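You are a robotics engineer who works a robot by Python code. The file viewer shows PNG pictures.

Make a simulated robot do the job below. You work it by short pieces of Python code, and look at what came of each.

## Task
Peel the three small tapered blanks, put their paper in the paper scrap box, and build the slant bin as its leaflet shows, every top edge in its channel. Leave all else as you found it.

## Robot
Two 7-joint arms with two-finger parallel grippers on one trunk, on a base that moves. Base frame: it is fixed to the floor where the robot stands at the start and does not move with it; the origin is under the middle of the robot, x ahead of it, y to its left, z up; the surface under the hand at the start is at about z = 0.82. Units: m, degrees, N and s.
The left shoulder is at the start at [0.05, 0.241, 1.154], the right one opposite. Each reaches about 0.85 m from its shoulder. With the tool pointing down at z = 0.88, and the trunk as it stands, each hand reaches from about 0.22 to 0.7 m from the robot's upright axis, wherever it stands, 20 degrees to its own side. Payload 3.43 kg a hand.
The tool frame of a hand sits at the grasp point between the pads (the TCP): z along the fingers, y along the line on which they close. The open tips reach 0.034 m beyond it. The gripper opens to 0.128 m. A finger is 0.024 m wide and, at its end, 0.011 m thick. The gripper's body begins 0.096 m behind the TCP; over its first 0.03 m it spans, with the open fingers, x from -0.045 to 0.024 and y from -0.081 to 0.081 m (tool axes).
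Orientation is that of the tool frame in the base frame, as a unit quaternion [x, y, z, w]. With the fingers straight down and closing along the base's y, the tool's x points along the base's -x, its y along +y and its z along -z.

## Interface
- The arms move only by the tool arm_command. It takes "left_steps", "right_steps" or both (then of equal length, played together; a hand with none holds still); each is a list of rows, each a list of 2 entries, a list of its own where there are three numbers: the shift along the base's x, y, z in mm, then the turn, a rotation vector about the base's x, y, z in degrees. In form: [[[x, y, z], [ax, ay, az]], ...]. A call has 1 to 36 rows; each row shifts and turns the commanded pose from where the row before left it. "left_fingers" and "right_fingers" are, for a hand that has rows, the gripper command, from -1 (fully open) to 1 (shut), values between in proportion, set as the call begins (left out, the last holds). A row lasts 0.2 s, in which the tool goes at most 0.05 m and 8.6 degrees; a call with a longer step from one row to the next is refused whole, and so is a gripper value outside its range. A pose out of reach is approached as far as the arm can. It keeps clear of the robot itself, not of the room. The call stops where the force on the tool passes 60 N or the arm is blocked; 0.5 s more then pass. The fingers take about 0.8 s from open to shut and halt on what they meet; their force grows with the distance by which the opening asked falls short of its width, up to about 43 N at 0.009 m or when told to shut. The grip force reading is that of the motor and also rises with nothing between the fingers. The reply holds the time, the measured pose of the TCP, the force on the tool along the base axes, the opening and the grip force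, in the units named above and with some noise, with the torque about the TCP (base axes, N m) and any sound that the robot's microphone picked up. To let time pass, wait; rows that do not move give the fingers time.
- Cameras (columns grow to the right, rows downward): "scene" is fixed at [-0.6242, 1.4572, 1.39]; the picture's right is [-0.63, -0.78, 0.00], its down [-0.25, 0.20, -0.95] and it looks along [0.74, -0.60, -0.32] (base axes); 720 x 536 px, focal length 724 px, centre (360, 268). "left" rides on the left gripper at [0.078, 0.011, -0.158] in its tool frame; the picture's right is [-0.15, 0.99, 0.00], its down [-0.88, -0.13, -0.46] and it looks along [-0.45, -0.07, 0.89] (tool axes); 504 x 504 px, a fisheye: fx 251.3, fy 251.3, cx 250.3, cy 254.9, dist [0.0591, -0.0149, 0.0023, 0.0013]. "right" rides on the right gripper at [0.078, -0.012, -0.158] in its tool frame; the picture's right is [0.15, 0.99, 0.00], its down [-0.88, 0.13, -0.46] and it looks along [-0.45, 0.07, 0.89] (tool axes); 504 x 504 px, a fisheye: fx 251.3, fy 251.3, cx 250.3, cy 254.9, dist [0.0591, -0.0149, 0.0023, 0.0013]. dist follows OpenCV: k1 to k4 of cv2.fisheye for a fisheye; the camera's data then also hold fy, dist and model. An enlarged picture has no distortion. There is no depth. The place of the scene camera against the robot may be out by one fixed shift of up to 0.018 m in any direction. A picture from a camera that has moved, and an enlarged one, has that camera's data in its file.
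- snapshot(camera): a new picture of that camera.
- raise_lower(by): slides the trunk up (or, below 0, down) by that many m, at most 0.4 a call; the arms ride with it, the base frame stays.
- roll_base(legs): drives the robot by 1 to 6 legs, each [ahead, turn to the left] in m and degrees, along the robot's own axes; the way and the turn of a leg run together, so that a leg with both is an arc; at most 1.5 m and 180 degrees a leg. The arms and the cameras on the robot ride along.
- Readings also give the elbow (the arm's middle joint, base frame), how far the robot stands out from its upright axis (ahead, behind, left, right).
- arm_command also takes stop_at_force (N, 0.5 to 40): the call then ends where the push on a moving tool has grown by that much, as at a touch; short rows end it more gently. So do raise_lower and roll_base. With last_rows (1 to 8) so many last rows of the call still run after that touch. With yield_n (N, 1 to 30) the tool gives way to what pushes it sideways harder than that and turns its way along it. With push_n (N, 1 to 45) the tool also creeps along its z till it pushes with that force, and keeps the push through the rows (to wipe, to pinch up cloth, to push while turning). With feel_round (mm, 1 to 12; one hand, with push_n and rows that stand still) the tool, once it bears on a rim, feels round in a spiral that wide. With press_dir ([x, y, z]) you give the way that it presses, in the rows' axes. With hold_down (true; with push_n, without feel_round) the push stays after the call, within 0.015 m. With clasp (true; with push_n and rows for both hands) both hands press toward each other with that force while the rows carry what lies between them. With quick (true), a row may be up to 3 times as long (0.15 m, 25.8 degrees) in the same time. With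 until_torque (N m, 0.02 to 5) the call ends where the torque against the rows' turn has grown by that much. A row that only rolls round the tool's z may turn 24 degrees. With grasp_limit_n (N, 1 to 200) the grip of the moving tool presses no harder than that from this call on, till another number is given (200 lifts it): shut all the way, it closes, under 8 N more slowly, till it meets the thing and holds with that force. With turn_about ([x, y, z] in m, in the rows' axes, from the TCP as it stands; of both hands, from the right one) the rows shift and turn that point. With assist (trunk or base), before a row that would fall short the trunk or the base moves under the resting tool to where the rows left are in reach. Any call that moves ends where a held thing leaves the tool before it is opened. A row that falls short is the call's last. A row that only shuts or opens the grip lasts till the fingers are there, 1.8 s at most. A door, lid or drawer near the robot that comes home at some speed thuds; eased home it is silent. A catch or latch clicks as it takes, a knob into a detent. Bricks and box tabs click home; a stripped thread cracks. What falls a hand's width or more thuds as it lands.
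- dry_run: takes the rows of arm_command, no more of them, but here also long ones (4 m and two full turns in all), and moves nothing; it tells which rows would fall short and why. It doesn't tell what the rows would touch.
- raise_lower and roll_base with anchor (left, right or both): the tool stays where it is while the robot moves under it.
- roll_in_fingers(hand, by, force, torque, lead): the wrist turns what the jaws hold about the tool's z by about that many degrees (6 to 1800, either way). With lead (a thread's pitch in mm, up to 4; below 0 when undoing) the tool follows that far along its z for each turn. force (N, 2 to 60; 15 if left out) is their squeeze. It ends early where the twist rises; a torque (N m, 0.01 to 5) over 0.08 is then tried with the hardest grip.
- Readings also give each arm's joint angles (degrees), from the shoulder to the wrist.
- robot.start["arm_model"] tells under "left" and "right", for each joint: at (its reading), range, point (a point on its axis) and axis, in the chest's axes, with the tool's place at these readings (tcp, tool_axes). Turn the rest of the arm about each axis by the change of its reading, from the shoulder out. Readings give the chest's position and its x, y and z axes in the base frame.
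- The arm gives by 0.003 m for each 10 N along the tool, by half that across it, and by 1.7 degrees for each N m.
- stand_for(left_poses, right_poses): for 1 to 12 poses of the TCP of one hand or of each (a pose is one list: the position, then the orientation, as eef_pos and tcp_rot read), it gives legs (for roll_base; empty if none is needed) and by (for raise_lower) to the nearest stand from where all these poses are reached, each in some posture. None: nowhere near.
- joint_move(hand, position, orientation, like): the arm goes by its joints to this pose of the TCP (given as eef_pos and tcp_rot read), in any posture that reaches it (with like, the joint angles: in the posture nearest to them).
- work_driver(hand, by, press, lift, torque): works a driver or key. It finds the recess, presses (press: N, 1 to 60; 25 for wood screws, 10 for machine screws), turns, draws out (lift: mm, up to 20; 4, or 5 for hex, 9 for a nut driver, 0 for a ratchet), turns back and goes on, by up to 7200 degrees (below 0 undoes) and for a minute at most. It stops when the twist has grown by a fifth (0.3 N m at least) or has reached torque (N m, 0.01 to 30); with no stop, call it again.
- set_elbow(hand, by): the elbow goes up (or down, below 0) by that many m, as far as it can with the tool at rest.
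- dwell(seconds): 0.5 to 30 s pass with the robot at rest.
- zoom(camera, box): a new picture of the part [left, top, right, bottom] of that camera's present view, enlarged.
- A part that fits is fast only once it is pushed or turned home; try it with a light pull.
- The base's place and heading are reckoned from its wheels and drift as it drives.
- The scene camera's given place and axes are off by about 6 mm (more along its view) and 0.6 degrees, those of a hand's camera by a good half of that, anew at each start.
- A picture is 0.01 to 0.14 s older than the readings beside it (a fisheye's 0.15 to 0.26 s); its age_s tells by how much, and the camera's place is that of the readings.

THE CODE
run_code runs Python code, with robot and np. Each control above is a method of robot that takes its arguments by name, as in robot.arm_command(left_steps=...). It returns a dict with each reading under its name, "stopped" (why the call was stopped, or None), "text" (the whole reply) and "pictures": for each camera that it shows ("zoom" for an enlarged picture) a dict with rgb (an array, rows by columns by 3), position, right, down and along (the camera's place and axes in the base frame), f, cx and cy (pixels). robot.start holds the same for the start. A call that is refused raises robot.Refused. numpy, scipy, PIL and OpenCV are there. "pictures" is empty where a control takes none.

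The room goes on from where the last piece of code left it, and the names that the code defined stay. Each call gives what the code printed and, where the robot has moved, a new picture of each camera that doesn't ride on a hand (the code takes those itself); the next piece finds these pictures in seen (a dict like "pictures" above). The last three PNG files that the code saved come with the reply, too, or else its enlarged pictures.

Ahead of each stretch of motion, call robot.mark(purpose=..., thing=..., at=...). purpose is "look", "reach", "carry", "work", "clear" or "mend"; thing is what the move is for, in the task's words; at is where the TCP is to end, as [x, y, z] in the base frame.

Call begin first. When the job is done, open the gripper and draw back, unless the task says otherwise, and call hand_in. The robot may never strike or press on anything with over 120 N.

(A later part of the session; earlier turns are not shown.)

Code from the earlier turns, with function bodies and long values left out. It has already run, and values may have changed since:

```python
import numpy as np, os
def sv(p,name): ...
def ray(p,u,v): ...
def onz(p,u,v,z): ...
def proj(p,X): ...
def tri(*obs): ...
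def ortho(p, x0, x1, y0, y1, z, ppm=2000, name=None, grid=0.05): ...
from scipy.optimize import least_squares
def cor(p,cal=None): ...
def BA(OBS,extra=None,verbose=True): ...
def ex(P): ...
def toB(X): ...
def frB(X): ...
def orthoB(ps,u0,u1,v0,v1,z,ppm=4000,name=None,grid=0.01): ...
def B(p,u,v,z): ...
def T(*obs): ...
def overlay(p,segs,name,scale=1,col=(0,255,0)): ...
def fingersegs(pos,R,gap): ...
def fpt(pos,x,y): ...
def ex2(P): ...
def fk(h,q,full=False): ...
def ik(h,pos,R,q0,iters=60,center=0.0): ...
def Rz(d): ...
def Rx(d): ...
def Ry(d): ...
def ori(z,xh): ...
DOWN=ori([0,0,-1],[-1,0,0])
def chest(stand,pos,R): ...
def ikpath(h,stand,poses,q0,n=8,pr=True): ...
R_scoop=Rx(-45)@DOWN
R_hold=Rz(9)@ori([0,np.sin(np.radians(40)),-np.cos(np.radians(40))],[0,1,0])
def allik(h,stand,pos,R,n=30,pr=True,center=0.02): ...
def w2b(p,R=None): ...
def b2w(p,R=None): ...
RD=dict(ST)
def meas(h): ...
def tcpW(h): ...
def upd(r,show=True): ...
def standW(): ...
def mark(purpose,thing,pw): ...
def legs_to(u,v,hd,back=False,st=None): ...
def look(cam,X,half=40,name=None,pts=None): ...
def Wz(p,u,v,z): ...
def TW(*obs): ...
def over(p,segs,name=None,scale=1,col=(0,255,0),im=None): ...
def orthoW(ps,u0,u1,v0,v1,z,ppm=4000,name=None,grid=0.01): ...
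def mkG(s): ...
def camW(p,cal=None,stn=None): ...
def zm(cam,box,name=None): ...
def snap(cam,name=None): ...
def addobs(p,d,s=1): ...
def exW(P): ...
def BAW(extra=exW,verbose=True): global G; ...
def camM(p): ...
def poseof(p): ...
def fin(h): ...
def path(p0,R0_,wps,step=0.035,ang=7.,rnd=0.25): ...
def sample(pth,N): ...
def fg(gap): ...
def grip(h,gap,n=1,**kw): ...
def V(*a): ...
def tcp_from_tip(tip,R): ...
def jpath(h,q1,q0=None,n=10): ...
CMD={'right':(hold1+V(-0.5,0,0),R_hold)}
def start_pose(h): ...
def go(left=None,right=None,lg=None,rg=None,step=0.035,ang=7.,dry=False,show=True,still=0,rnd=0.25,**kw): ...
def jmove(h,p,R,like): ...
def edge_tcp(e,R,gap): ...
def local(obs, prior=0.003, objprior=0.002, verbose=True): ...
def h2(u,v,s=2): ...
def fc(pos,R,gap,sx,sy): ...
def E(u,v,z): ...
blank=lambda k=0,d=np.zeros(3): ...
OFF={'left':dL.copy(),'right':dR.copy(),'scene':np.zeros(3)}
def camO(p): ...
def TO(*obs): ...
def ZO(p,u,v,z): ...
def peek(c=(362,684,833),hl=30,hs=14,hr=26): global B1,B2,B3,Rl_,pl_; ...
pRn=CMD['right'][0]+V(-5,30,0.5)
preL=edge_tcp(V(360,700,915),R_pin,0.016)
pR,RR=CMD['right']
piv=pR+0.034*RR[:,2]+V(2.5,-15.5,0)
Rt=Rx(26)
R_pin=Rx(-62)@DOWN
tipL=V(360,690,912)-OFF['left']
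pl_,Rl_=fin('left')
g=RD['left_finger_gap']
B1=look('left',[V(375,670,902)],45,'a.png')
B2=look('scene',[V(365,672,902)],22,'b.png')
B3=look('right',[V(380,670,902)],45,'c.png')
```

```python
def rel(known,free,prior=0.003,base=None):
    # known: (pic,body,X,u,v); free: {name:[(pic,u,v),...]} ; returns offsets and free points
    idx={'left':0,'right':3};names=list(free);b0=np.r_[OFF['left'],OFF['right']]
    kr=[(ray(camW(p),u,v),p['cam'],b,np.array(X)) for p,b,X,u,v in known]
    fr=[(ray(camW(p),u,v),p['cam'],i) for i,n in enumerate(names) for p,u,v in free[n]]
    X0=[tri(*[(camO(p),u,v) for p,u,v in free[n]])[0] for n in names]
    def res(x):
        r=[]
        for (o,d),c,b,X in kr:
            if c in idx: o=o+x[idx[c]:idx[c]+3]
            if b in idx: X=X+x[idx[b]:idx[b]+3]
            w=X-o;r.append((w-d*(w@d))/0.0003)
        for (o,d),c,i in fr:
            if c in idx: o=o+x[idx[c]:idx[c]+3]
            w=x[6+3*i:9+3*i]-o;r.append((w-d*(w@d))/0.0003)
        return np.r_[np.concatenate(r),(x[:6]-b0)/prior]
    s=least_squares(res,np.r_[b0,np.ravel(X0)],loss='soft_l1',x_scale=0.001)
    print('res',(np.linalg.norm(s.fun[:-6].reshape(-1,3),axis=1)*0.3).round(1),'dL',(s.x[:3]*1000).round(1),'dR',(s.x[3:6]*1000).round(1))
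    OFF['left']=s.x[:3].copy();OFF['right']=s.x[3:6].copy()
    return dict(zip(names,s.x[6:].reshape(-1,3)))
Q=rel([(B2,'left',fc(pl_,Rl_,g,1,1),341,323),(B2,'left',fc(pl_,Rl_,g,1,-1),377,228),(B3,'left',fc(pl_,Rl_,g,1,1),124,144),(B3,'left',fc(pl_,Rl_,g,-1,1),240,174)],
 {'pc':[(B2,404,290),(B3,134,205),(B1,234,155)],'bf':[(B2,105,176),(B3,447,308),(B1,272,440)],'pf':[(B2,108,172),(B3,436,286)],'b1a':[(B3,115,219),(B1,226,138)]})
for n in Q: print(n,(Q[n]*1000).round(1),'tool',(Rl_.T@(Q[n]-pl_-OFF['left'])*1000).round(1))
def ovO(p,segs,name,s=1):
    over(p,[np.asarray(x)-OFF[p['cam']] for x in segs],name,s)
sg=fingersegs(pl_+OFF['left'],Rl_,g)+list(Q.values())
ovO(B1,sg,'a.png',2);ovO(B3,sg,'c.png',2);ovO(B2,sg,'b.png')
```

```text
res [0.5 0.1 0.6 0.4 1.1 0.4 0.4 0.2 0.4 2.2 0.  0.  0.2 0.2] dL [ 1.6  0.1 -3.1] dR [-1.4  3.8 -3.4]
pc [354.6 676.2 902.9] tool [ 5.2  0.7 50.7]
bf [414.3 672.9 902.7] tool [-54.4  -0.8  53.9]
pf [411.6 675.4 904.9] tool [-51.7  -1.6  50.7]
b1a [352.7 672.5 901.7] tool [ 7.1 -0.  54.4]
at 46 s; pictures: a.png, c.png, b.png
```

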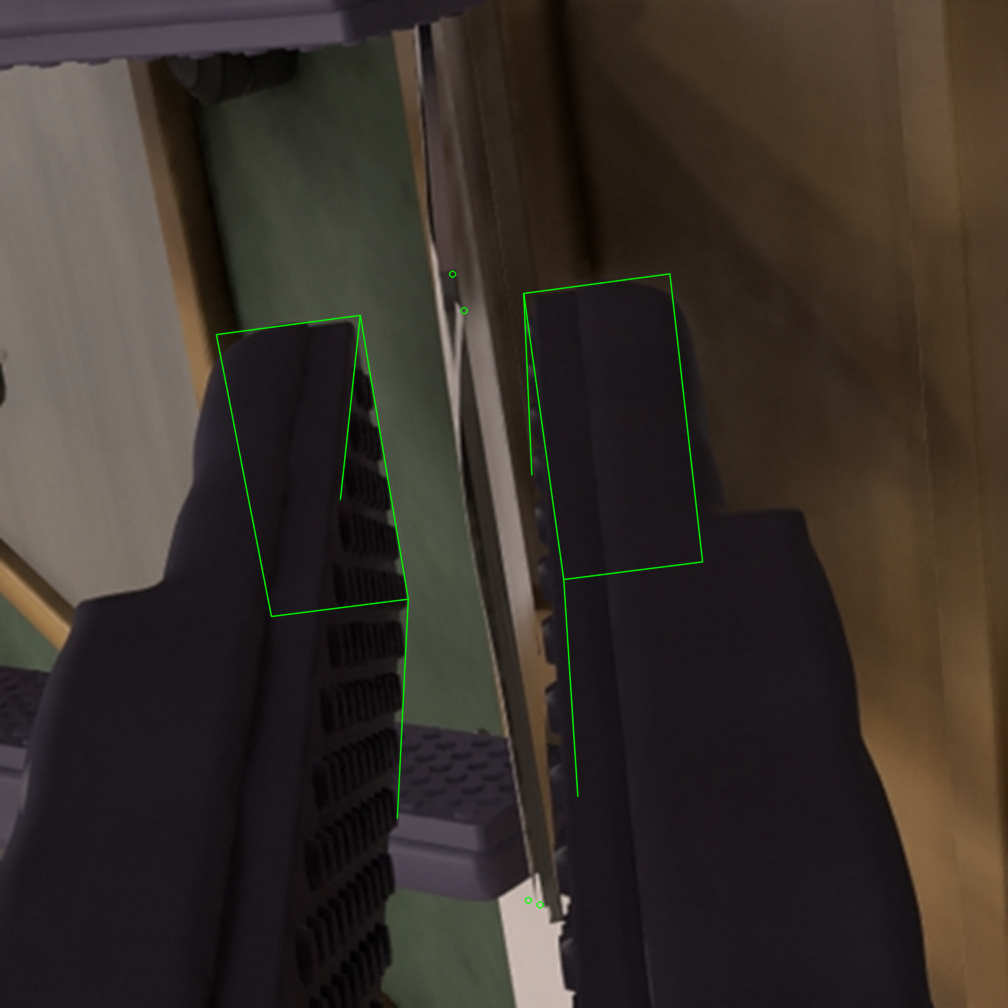

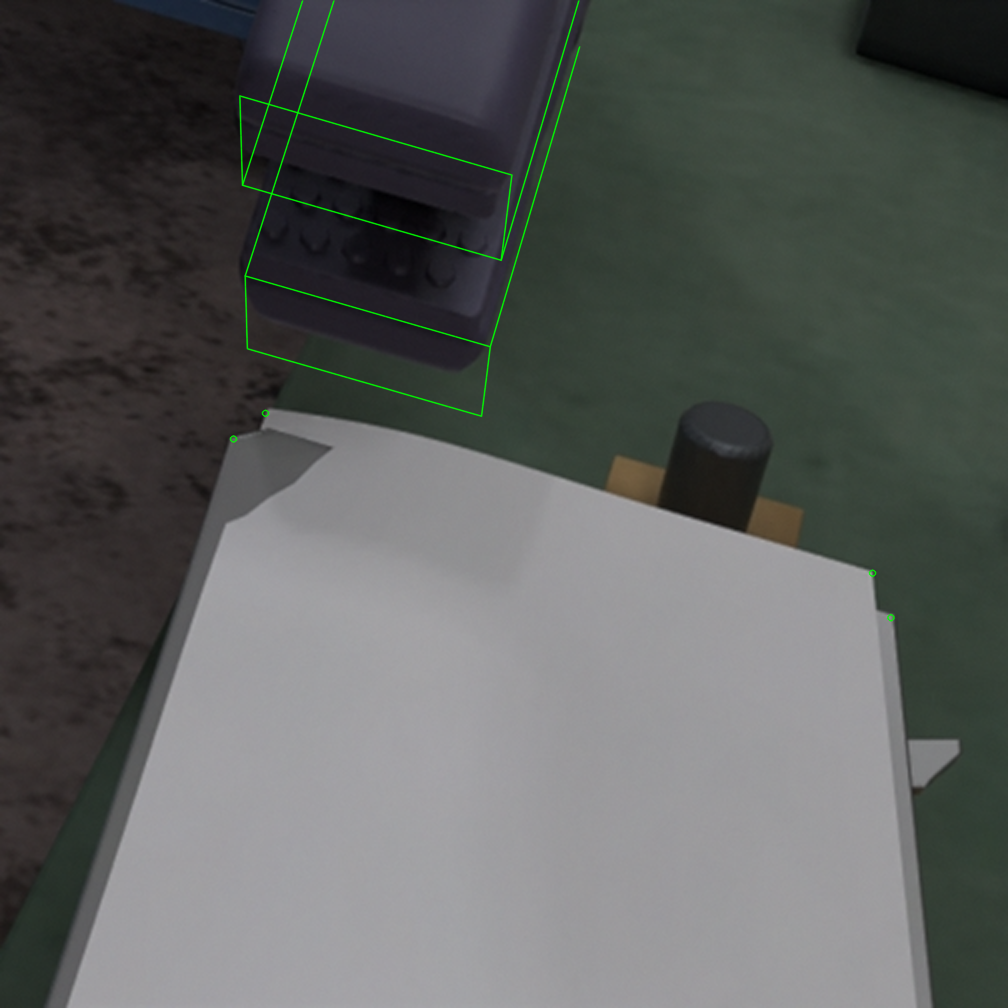

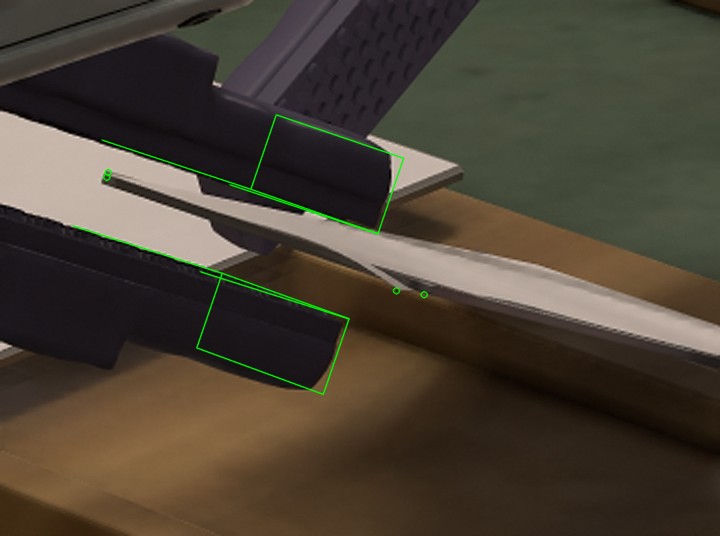

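```python
def tmove(h,d,R=None): 
    p,Rc=start_pose(h);return (p+Rc@V(*d),Rc if R is None else R)
w=tmove('left',(-5,-0.7,19.3));mark('reach','paper edge of first blank',w[0])
go(left=[w],step=0.005,still=2)
pl_,Rl_=fin('left')
B1=look('left',[V(365,670,902)],26,'a.png');B2=look('scene',[V(360,672,902)],14,'b.png');B3=look('right',[V(368,675,903)],24,'c.png')
```

```text
t 47.2 stopped: None
  * left_mean force [0.01, 0.2, 0.09]
  * right_mean force [-0.02, 0.15, -1.83]
  * left joints allow a turn about the tool's z of [200.0, -180.0]
  left W [364.8128 704.6942 920.    ] z [ 0.007 -0.882 -0.47 ] F [-0.6924  0.1028  0.    ] gap 0.0124 gf 0.0 q [54.9, 70.9, -75.6, 125.8, 124.1, -37.5, 24.4] elb [0.18 1.15 1.09]
  right W [398.705  578.8547 889.1   ] z [-0.098  0.904 -0.417] F [-0.5201  0.5827 -1.9   ] gap 0.0886 gf 27.3 q [46.2, 52.5, -66.4, 109.2, -58.2, 47.8, -75.1] elb [0.22 0.14 1.01]
   left fin [364.1 702.7 921.8] err [ 0.8  1.8 -0.4] [ 0.03 -0.09  0.22]
at 47 s; pictures: scene, a.png, b.png, c.png
```

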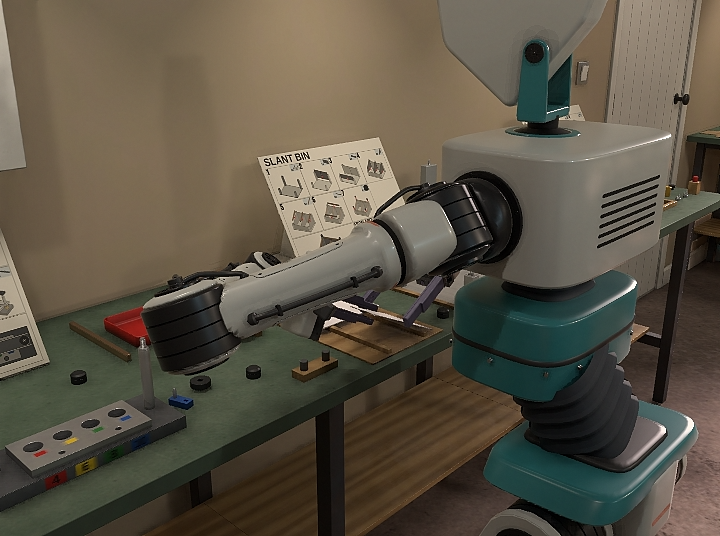

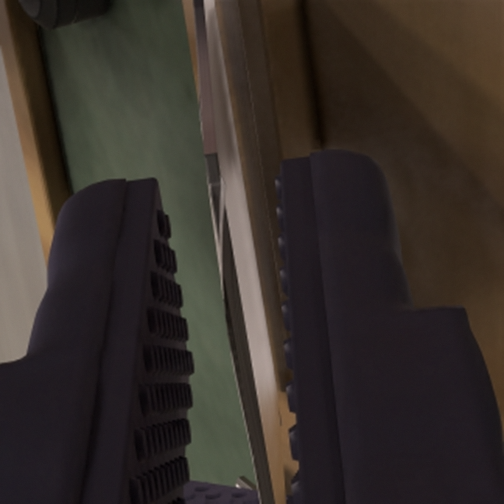

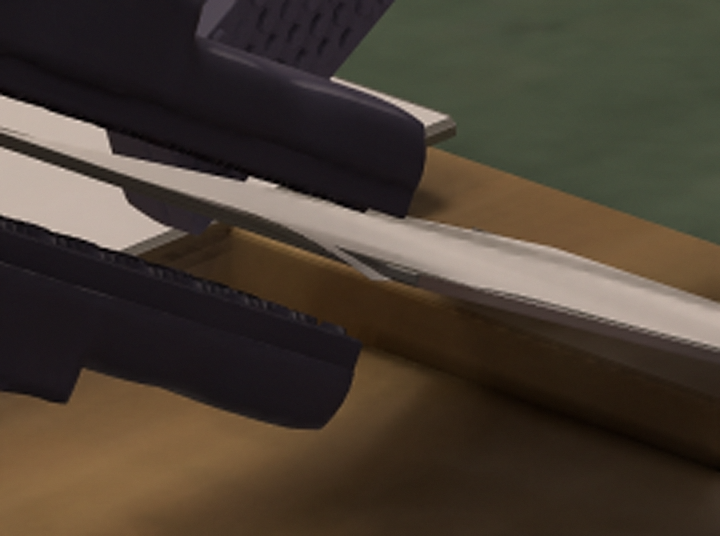

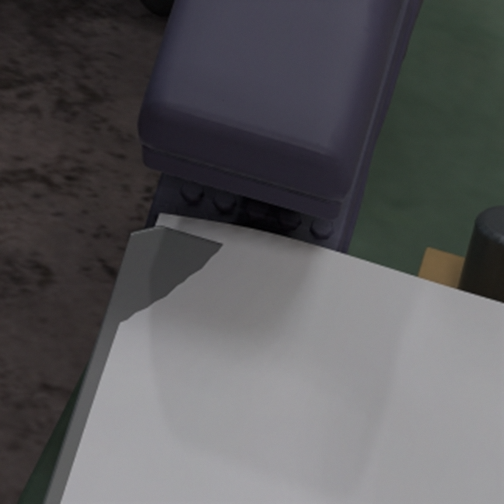

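```python
Q=rel([(B2,'left',fc(pl_,Rl_,g,1,1),361,346),(B2,'left',fc(pl_,Rl_,g,1,-1),404,219),(B3,'left',fc(pl_,Rl_,g,1,-1),146,166),(B3,'left',fc(pl_,Rl_,g,-1,-1),336,218)],
 {'pc':[(B2,387,280),(B3,159,213),(B1,222,181)],'b1a':[(B2,418,276),(B3,131,235),(B1,206,154)],'fu':[(B2,404,219),(B3,146,166),(B1,156,179)]})
for n in Q: print(n,(Q[n]*1000).round(1),'tool',(Rl_.T@(Q[n]-pl_-OFF['left'])*1000).round(1))
print(proj(camW(B1),[fc(pl_,Rl_,g,1,-1),fc(pl_,Rl_,g,1,1)]))
```

```text
res [0.4 0.1 0.3 0.2 0.8 0.3 0.2 0.2 0.2 0.1 0.1 0.  0. ] dL [ 0.6  2.4 -2.8] dR [-0.9  1.3 -3.9]
pc [355.  673.8 902.3] tool [ 9.8 -0.  35.4]
b1a [353.3 669.3 901.6] tool [11.5 -1.5 39.7]
fu [353.5 671.6 909. ] tool [11.3 -6.9 34.2]
[[155.7815 178.1171]
 [280.2952 161.4469]]
at 47 s; pictures: none, as the robot has not moved
```

```python
w=tmove('left',(0,-1.7,3.8))
go(left=[w],step=0.003,still=1)
pl_,Rl_=fin('left')
B3=look('right',[V(368,675,903)],24,'c.png');B2=look('scene',[V(360,672,902)],14,'b.png');B1=look('left',[V(365,670,902)],26,'a.png')
```

```text
t 47.9 stopped: None
  * left joints allow a turn about the tool's z of [210.0, -180.0]
  left W [364.3098 700.6239 920.6   ] z [ 0.007 -0.882 -0.47 ] F [-0.2967  0.044  -0.2   ] gap 0.0124 gf 0.0 q [55.2, 70.1, -75.9, 126.0, 122.9, -36.9, 25.7] elb [0.18 1.14 1.08]
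  right W [398.705  578.8547 889.    ] z [-0.099  0.904 -0.415] F [ 1.0185  0.051  -1.9   ] gap 0.0886 gf 27.4 q [46.2, 52.5, -66.4, 109.2, -58.2, 47.8, -75.1] elb [0.22 0.14 1.01]
   left fin [364.  699.9 921.4] err [ 0.7  3.1 -0.6] [ 0.07 -0.05  0.19]
at 48 s; pictures: scene, c.png, b.png, a.png
```

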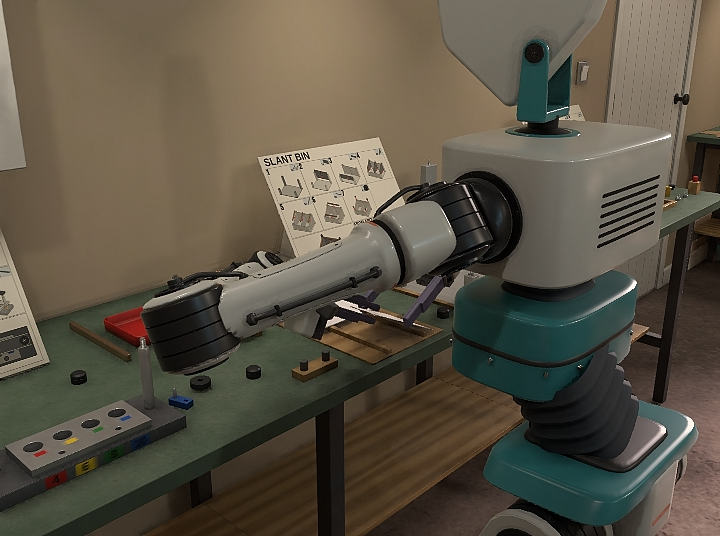

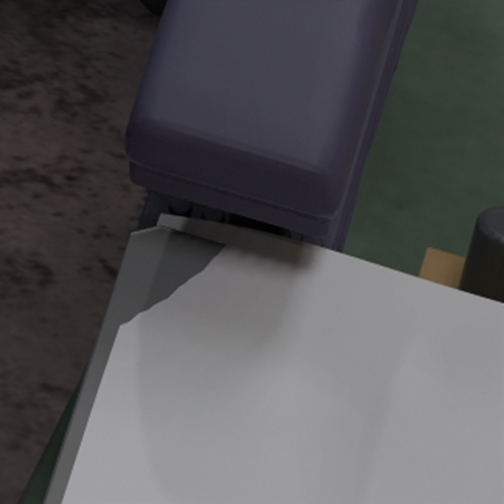

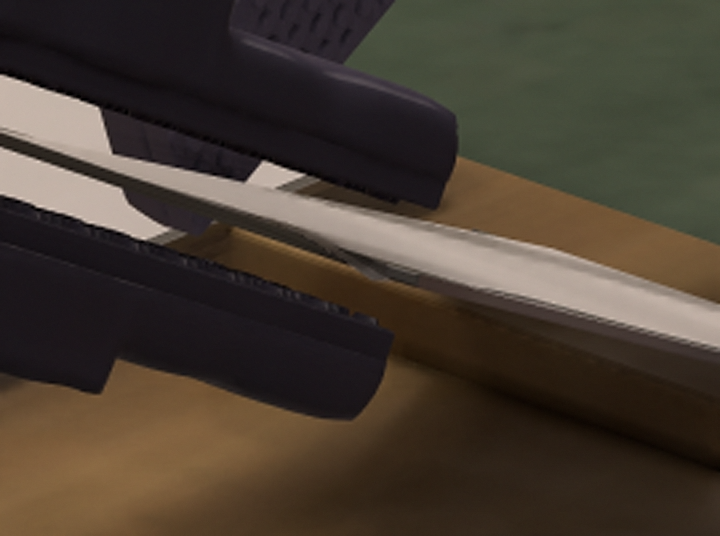

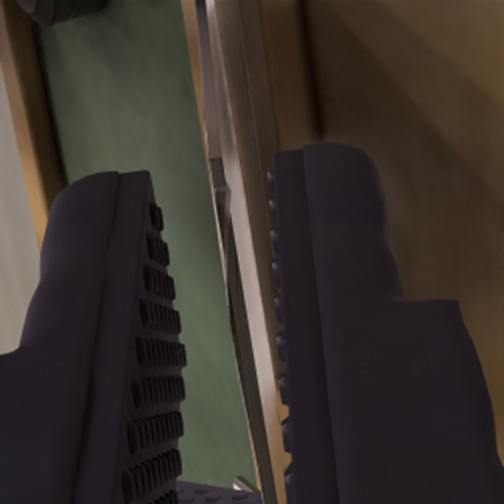

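```python
Q=rel([(B2,'left',fc(pl_,Rl_,g,1,1),393,336),(B2,'left',fc(pl_,Rl_,g,1,-1),438,209),(B3,'left',fc(pl_,Rl_,g,1,-1),130,180),(B3,'left',fc(pl_,Rl_,g,-1,-1),328,235)],
 {'pc':[(B2,387,280),(B3,159,213),(B1,229,187)],'b1a':[(B2,418,276),(B3,131,235),(B1,211,158)]})
for n in Q: print(n,(Q[n]*1000).round(1),'tool',(Rl_.T@(Q[n]-pl_-OFF['left'])*1000).round(1))
zc=(Rl_.T@(Q['pc']-pl_-OFF['left']))[2]
if 0.0305<zc<0.0322:
    mark('work','paper of first blank',CMD['left'][0])
    grip('left',0,n=2)
    B3=look('right',[V(368,675,903)],24,'c.png');B2=look('scene',[V(360,672,902)],14,'b.png');B1=look('left',[V(365,670,902)],26,'a.png')
```

```text
res [0.2 0.4 0.2 0.1 0.5 0.3 0.1 0.5 0.2 0.3] dL [-0.1  1.  -2.5] dR [-1.3  2.  -4.4]
pc [354.8 673.5 902.4] tool [ 9.2  1.7 31.9]
b1a [353.1 669.  901.7] tool [11.   0.1 36.2]
t 48.9 stopped: None
  * left_mean force [-0.14, 0.14, 0.06]
  * right_mean force [-0.15, -0.26, -1.54]
  * left joints allow a turn about the tool's z of [210.0, -180.0]
  left W [362.6939 699.9539 921.    ] z [ 0.006 -0.884 -0.468] F [-0.3957  0.0587 -0.3   ] gap 0.0014 gf 42.6 q [55.1, 70.2, -75.8, 126.0, 123.1, -36.9, 25.5] elb [0.18 1.14 1.08]
  right W [398.705  578.8547 889.4   ] z [-0.098  0.904 -0.416] F [ 0.2597 -1.6561  0.    ] gap 0.0886 gf 27.8 q [46.2, 52.5, -66.3, 109.3, -58.2, 47.8, -75.2] elb [0.22 0.14 1.01]
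at 49 s; pictures: scene, c.png, b.png, a.png
```

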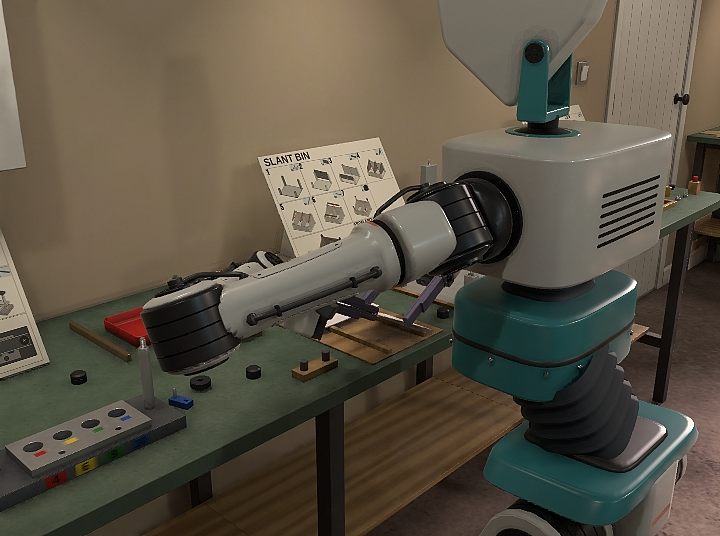

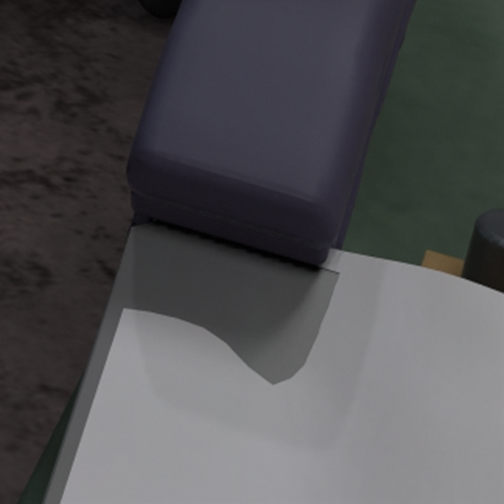

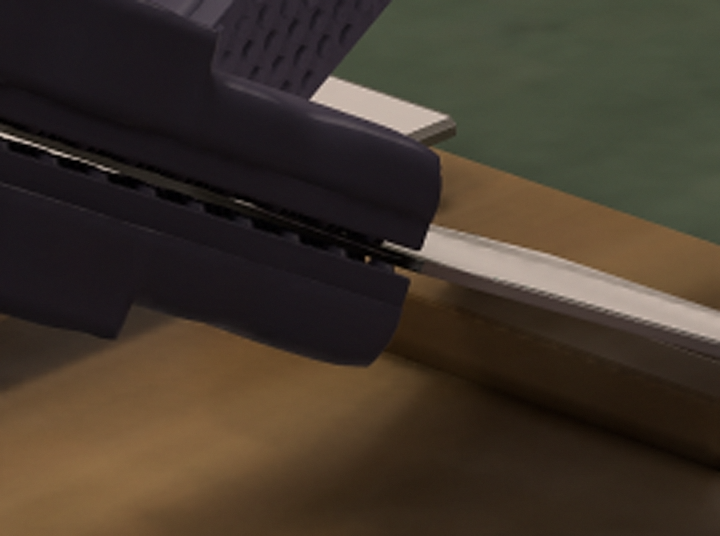

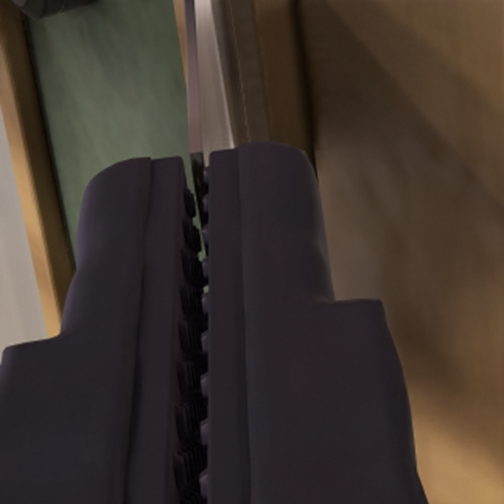

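```python
p0,Rp=CMD['left'];tip0=p0+0.034*Rp[:,2]
al=26;e_t=Rx(al)@np.array([0,1.,0]);e_n=Rx(al)@np.array([0,0,1.])
def peelpose(s,h,rot,du=0):
    R=Rx(rot)@Rp;return (tcp_from_tip(tip0+(-s*e_t+h*e_n)/1000+V(du,0,0),R),R)
go(left=[peelpose(0.3,4,5),peelpose(2,11,14)],step=0.003,ang=4,still=2)
B3=look('right',[V(375,668,905)],40,'c.png');B2=look('scene',[V(360,660,905)],20,'b.png');B1=look('left',[V(365,660,902)],40,'a.png')
```

```text
t 51.0 stopped: None
  * left_mean force [-0.9, 5.36, -3.74]
  * right_mean force [-1.27, -6.59, 8.24]
  * left joints allow a turn about the tool's z of [230.0, -120.0]
  left W [364.2999 691.0213 935.5   ] z [ 0.006 -0.739 -0.673] F [ 0.9945  6.0192 -3.1   ] gap 0.0018 gf 43.3 q [69.4, 64.6, -79.0, 130.6, 102.3, -47.3, 56.7] elb [0.22 1.13 1.1 ]
  right W [399.1478 577.0703 892.7   ] z [-0.094  0.906 -0.412] F [-1.819  -6.8067  8.7   ] gap 0.0886 gf 27.6 q [46.1, 53.0, -65.9, 109.6, -57.9, 47.8, -75.6] elb [0.22 0.14 1.02]
   left fin [365.2 689.6 936.6] err [ 1.8  4.3 -1.2] [ 0.42 -0.08  0.43]
at 51 s; pictures: scene, c.png, b.png, a.png
```

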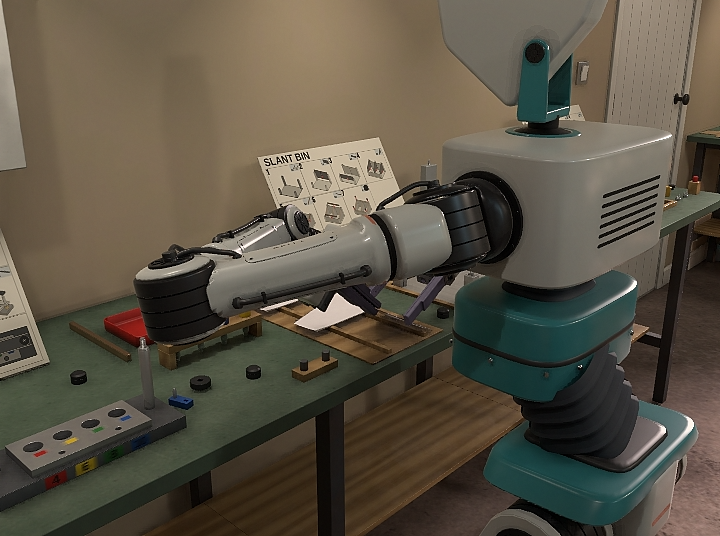

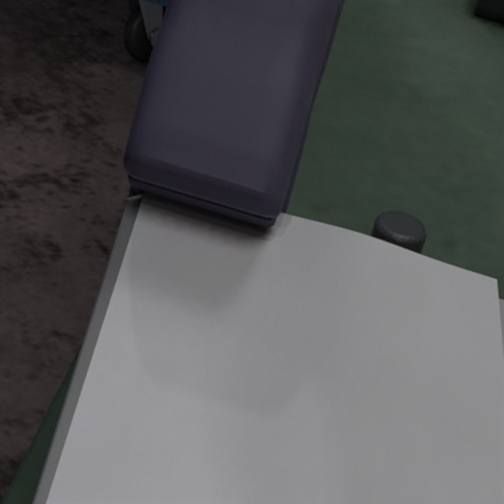

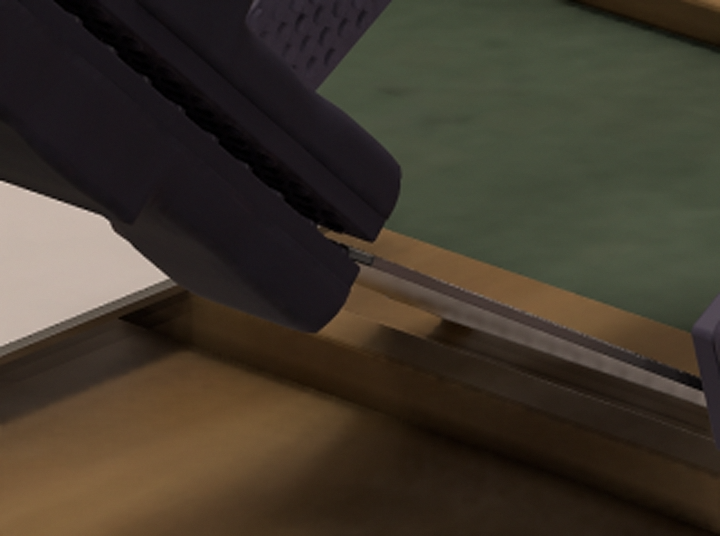

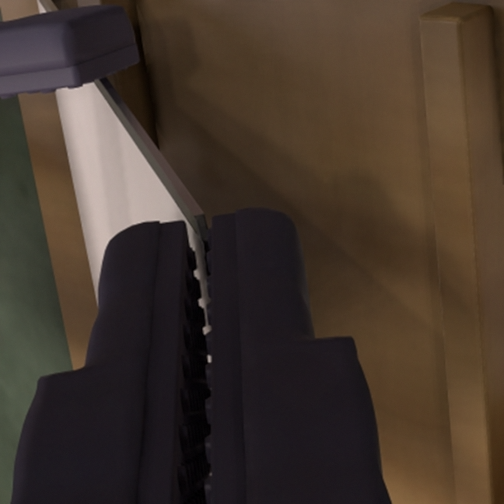

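```python
w=tmove('left',(0,0,-2.5));mark('mend','paper edge of first blank',w[0])
grip('left',0.008)
go(left=[w],step=0.003,still=2)
pl_,Rl_=fin('left');g=RD['left_finger_gap']
B3=look('right',[V(368,668,910)],24,'c.png');B2=look('scene',[V(360,665,910)],14,'b.png');B1=look('left',[V(365,665,910)],26,'a.png')
```

```text
t 52.2 stopped: None
  * left_mean force [-0.02, -0.39, -0.46]
  * right_mean force [-0.28, 0.6, -1.3]
  * left joints allow a turn about the tool's z of [230.0, -120.0]
  left W [364.813  691.7539 937.    ] z [ 0.007 -0.738 -0.675] F [-0.7844 -1.1978 -0.9   ] gap 0.0089 gf 0.1 q [69.3, 64.6, -78.9, 130.5, 102.4, -47.4, 56.5] elb [0.22 1.13 1.1 ]
  right W [398.4778 578.6862 888.8   ] z [-0.1    0.904 -0.415] F [ 0.0147  0.0989 -2.3   ] gap 0.0885 gf 27.9 q [46.2, 52.5, -66.4, 109.2, -58.3, 47.8, -75.1] elb [0.22 0.15 1.02]
t 52.9 stopped: None
  * left_mean force [0.21, 0.35, 0.42]
  * right_mean force [0.19, -0.33, -1.94]
  * left joints allow a turn about the tool's z of [230.0, -120.0]
  left W [364.6113 691.0762 938.9   ] z [ 0.005 -0.738 -0.675] F [-0.4984 -0.6337  0.3   ] gap 0.0089 gf 0.1 q [69.6, 64.6, -78.7, 130.9, 102.4, -47.5, 57.1] elb [0.22 1.13 1.1 ]
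  right W [398.4778 578.6862 888.8   ] z [-0.1    0.904 -0.415] F [ 0.6777 -0.2017 -2.5   ] gap 0.0885 gf 27.4 q [46.2, 52.5, -66.4, 109.2, -58.3, 47.8, -75.1] elb [0.22 0.15 1.02]
   left fin [362.6 688.8 939. ] err [-0.8  1.6 -0.4] [0.43 0.01 0.44]
at 53 s; pictures: scene, c.png, b.png, a.png
```

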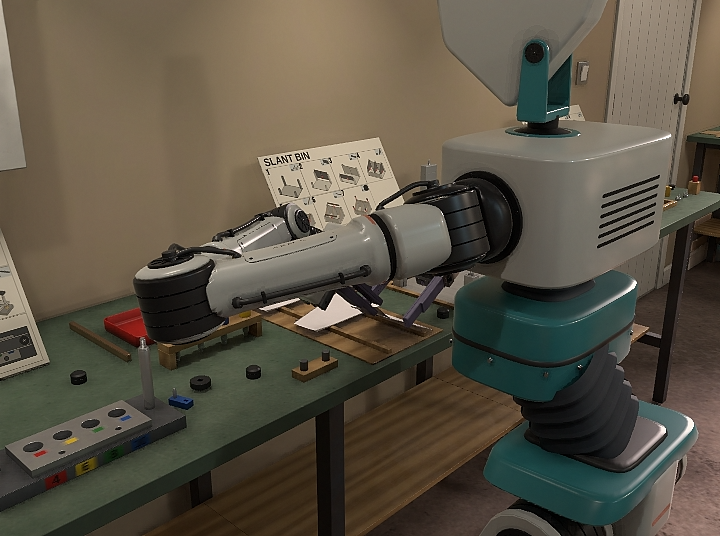

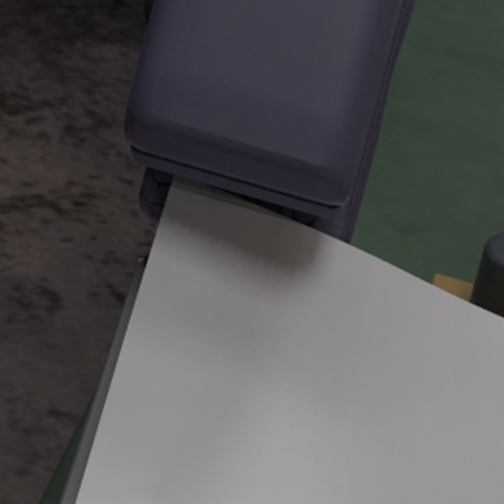

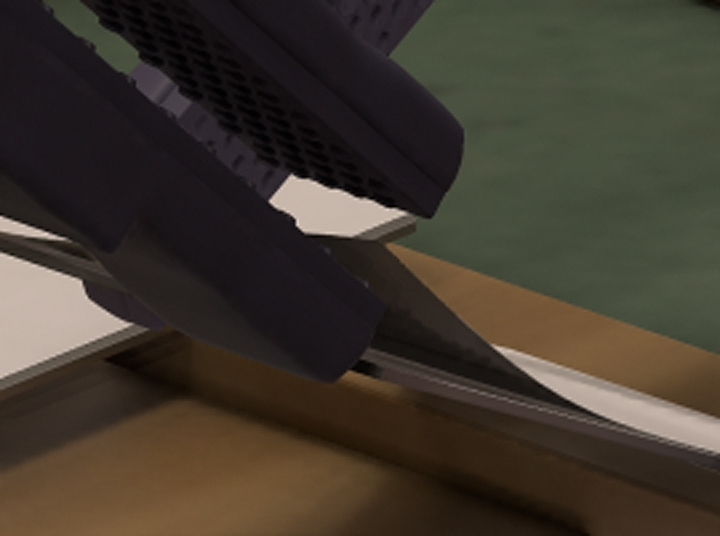

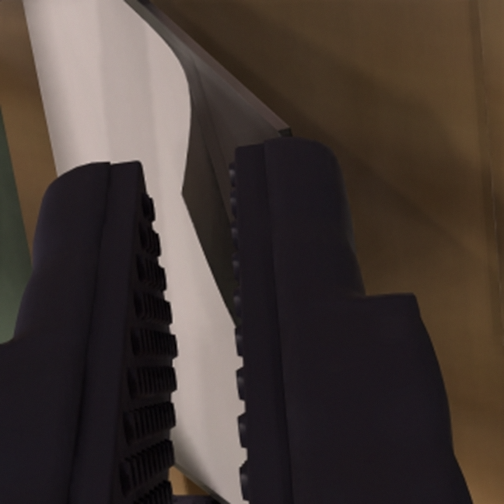

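```python
Q=rel([(B2,'left',fc(pl_,Rl_,g,1,1),384,312),(B2,'left',fc(pl_,Rl_,g,1,-1),432,218),(B3,'left',fc(pl_,Rl_,g,1,-1),131,156),(B3,'left',fc(pl_,Rl_,g,-1,-1),340,217)],
 {'pc':[(B2,384,243),(B3,173,177),(B1,182,193)],'b1a':[(B2,381,366),(B3,138,260),(B1,278,130)]})
for n in Q: print(n,(Q[n]*1000).round(1),'tool',(Rl_.T@(Q[n]-pl_-OFF['left'])*1000).round(1))
A2=look('scene',[V(353,680,900),V(474,510,825),V(353,510,825)],40,'b.png')
A3=look('right',[V(353,680,900),V(415,680,900),V(353,560,850)],60,'c.png')
```

```text
res [0.7 0.5 0.1 0.1 0.2 0.1 0.1 0.3 0.1 0.2] dL [ 1.5  2.  -2.7] dR [-1.5  3.1 -5.1]
pc [356.8 665.2 914.6] tool [ 7.4 -1.2 33.5]
b1a [353.4 668.5 902.2] tool [10.8 10.2 39.4]
at 53 s; pictures: b.png, c.png
```

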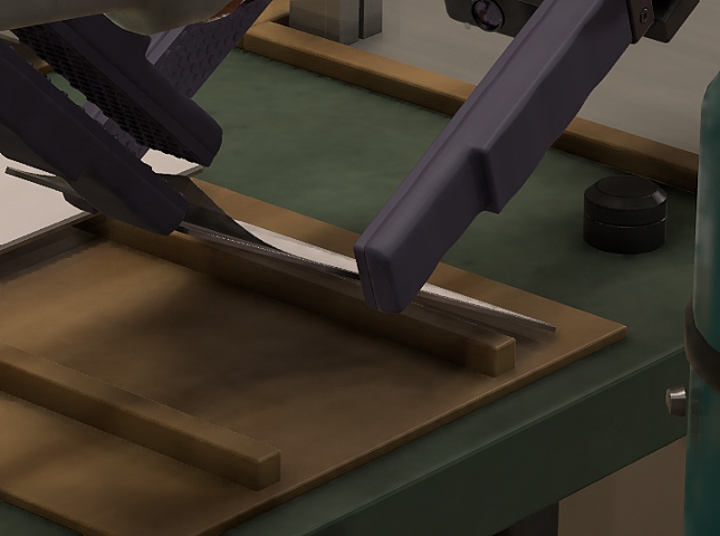

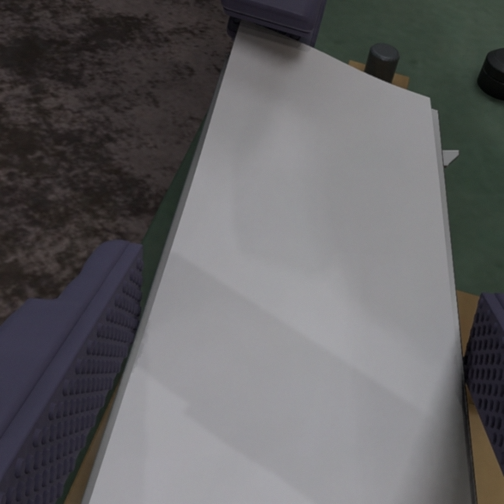

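```python
p0,Rp=CMD['left'];e0=p0+Rp@V(0,4.45,34)
def fe(dx,dy,dz,rot):
    R=Rx(rot)@Rp;return (e0+Rp@V(dx,dy,dz)-R@V(0,4.45,34),R)
mark('reach','paper of first blank',fe(0,-7.5,9.5,10)[0])
go(left=[fe(0,-1.2,3.2,0),fe(0,-6,5.5,5),fe(0,-7.5,9.5,10)],step=0.002,ang=3,still=2)
pl_,Rl_=fin('left');g=RD['left_finger_gap']
B3=look('right',[V(368,662,912)],30,'c.png');B2=look('scene',[V(360,658,912)],16,'b.png');B1=look('left',[V(365,658,912)],30,'a.png')
```

```text
t 55.6 stopped: None
  * left_mean force [-0.88, 5.72, 0.98]
  * right_mean force [1.12, -5.07, -1.04]
  * left joints allow a turn about the tool's z of [240.0, -100.0]
  left W [363.4716 676.5865 942.4   ] z [ 0.001 -0.604 -0.797] F [0.1699 5.2317 1.2   ] gap 0.0092 gf 2.3 q [77.1, 55.4, -80.1, 130.8, 94.5, -58.3, 72.6] elb [0.27 1.1  1.11]
  right W [399.8765 575.8501 888.8   ] z [-0.1    0.903 -0.419] F [-0.2982 -5.4149 -1.3   ] gap 0.0885 gf 26.9 q [46.3, 52.7, -66.3, 109.2, -58.2, 48.1, -75.4] elb [0.23 0.14 1.01]
   left fin [363.  673.8 941.9] err [-0.3  3.5 -0.2] [0.76 0.05 0.04]
at 56 s; pictures: scene, c.png, b.png, a.png
```

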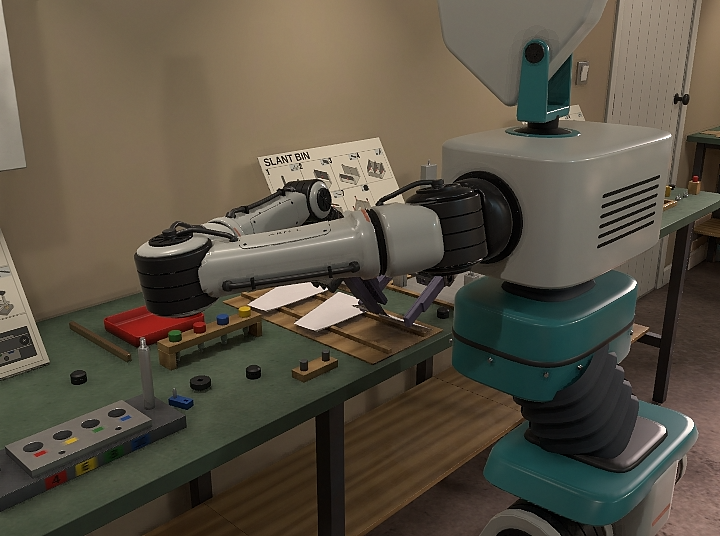

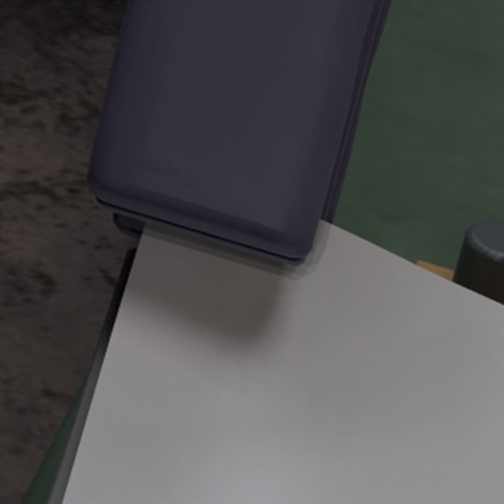

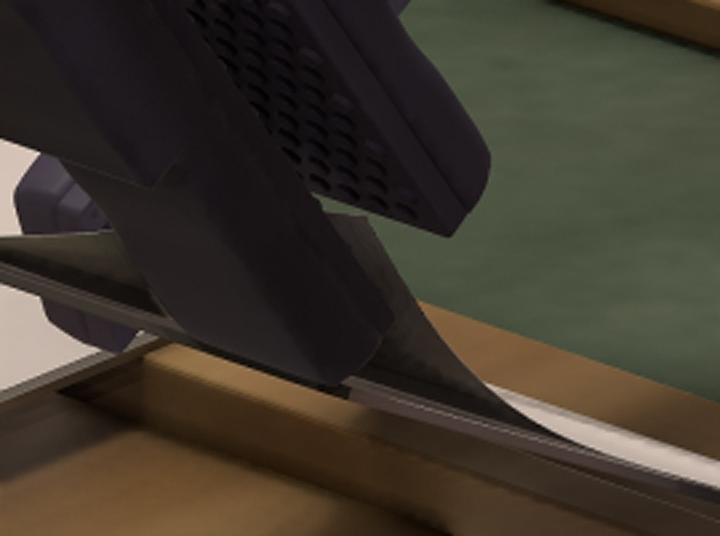

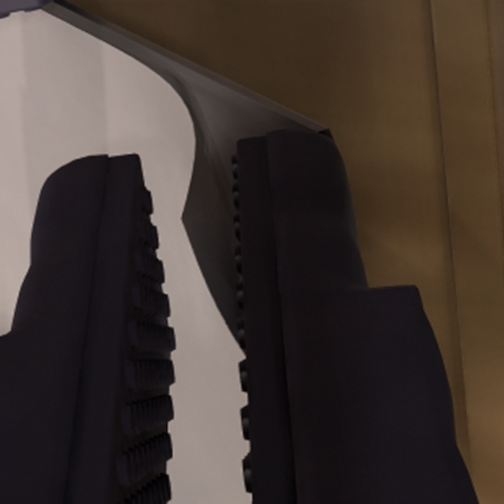

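```python
X,e=TO((B2,366,217),(B1,181,218));print(X,e,Rl_.T@(X/1000-pl_-OFF['left'])*1000)
mark('work','paper of first blank',CMD['left'][0])
grip('left',0,n=2)
pl_,Rl_=fin('left');g=RD['left_finger_gap']
B3=look('right',[V(368,662,912)],36,'c.png');B2=look('scene',[V(360,658,912)],16,'b.png');B1=look('left',[V(365,658,912)],30,'a.png')
```

```text
[358.0079 658.7996 919.0306] [0.003 0.003] [ 6.4659 -1.3102 26.2666]
t 56.6 stopped: None
  * left_mean force [-1.02, 3.3, 1.34]
  * right_mean force [0.99, -3.17, -2.24]
  * left joints allow a turn about the tool's z of [240.0, -100.0]
  left W [363.9693 674.4907 942.3   ] z [ 0.002 -0.613 -0.79 ] F [-0.5564  1.7001  2.2   ] gap 0.0016 gf 43.3 q [76.8, 55.6, -80.0, 130.9, 94.5, -57.6, 72.4] elb [0.26 1.1  1.11]
  right W [398.8294 578.3308 887.7   ] z [-0.101  0.903 -0.417] F [ 0.5858 -1.5023 -4.    ] gap 0.0885 gf 27.3 q [46.3, 52.6, -66.4, 109.3, -58.4, 47.8, -74.9] elb [0.22 0.14 1.01]
at 57 s; pictures: scene, c.png, b.png, a.png
```

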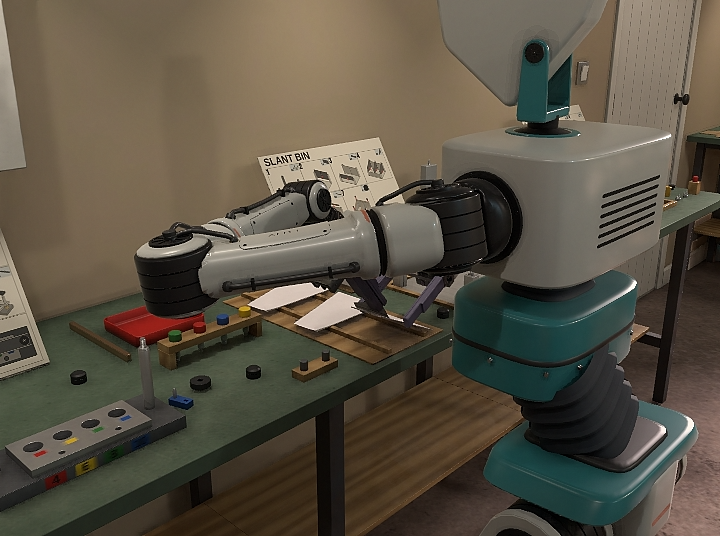

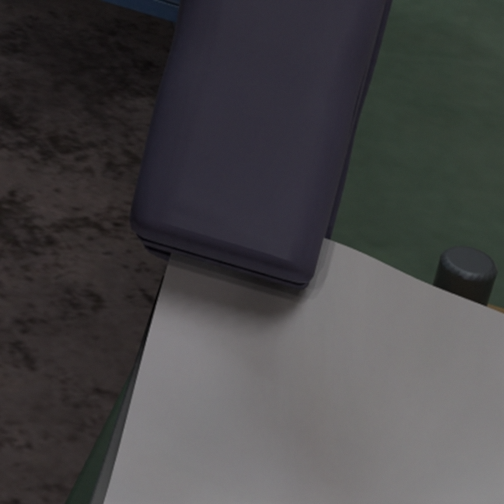

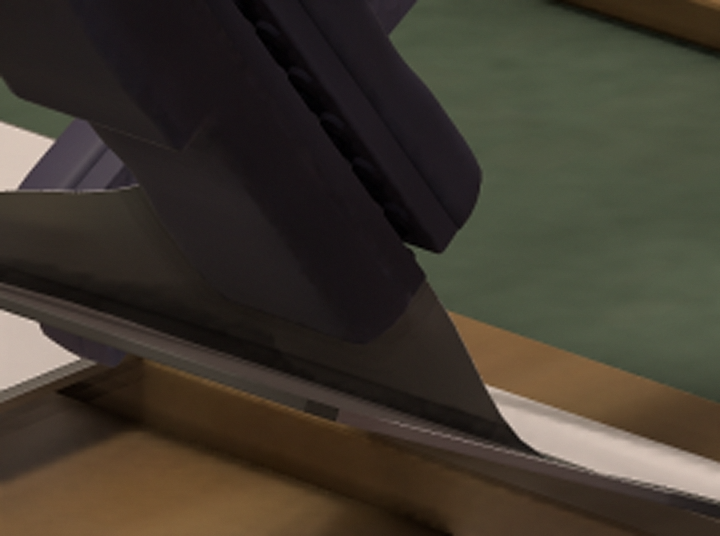

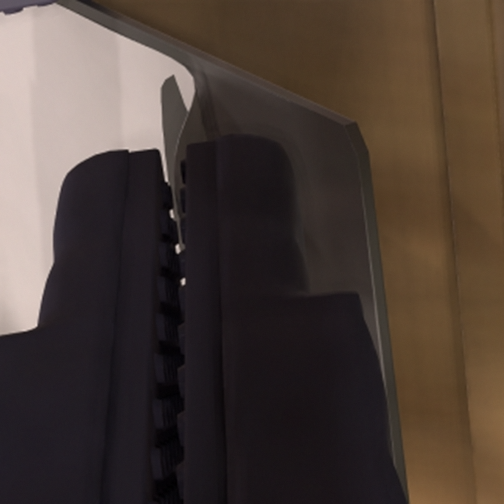

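```python
pR,RR=CMD['right'];piv_now=piv.copy()
piv_flat=pRn+0.034*R_hold[:,2]+V(2.5,-15.5,-1)
def Rpose(pv,rot):
    R=Rx(rot)@RR;return (pv+Rx(rot)@(pR-piv_now),R)
def Lpose(tip,th):
    R=Rx(-th)@DOWN;return (tcp_from_tip(V(*tip)-OFF['left'],R),R)
print(piv_now*1000,piv_flat*1000,(CMD['left'][0]+0.034*CMD['left'][1][:,2]+OFF['left'])*1000)
wl=[Lpose((368,634,916),33),Lpose((372,618,915),28)]
mark('work','paper of first blank',wl[-1][0])
go(right=[Rpose((piv_now+piv_flat)/2+V(0,1.5,0),-5.5),Rpose(piv_flat,-11)],left=wl,step=0.004,ang=3,still=2)
A2=look('scene',[V(353,690,830),V(474,510,825),V(353,510,825),V(370,620,940)],40,'b.png')
A3=look('right',[V(353,690,832),V(415,690,832),V(353,560,832),V(370,620,920)],60,'c.png')
A1=look('left',[V(353,690,832),V(474,510,832),V(353,560,832)],60,'a.png')
```

```text
[397.2 597.  865.5] [395.7 606.  830.5] [364.8085 651.2798 912.5708]
t 59.3 stopped: None
  * left_mean force [-0.58, 0.23, 0.09]
  * right_mean force [0.33, -0.29, 3.01]
  * left joints allow a turn about the tool's z of [250.0, -80.0]
  * right joints allow a turn about the tool's z of [300.0, -110.0]
  left W [371.037  634.9243 947.8   ] z [ 0.003 -0.471 -0.882] F [-0.5935  0.0881  0.1   ] gap 0.0016 gf 42.9 q [83.7, 39.9, -82.2, 125.4, 90.3, -67.9, 85.3] elb [0.33 1.04 1.12]
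  right W [397.0781 591.7331 858.9   ] z [-0.101  0.81  -0.578] F [1.6306 0.7689 4.3   ] gap 0.0881 gf 25.5 q [53.2, 48.8, -73.9, 110.2, -72.6, 47.9, -59.7] elb [0.25 0.16 1.02]
   left fin [371.1 634.5 946.8] err [ 0.6  2.5 -1. ] [ 0.05 -0.15  0.05]
   right fin [396.4 593.3 859. ] err [-0.2 -0.1  4.9] [-0.28  0.9  -0.49]
at 59 s; pictures: scene, b.png, c.png, a.png
```

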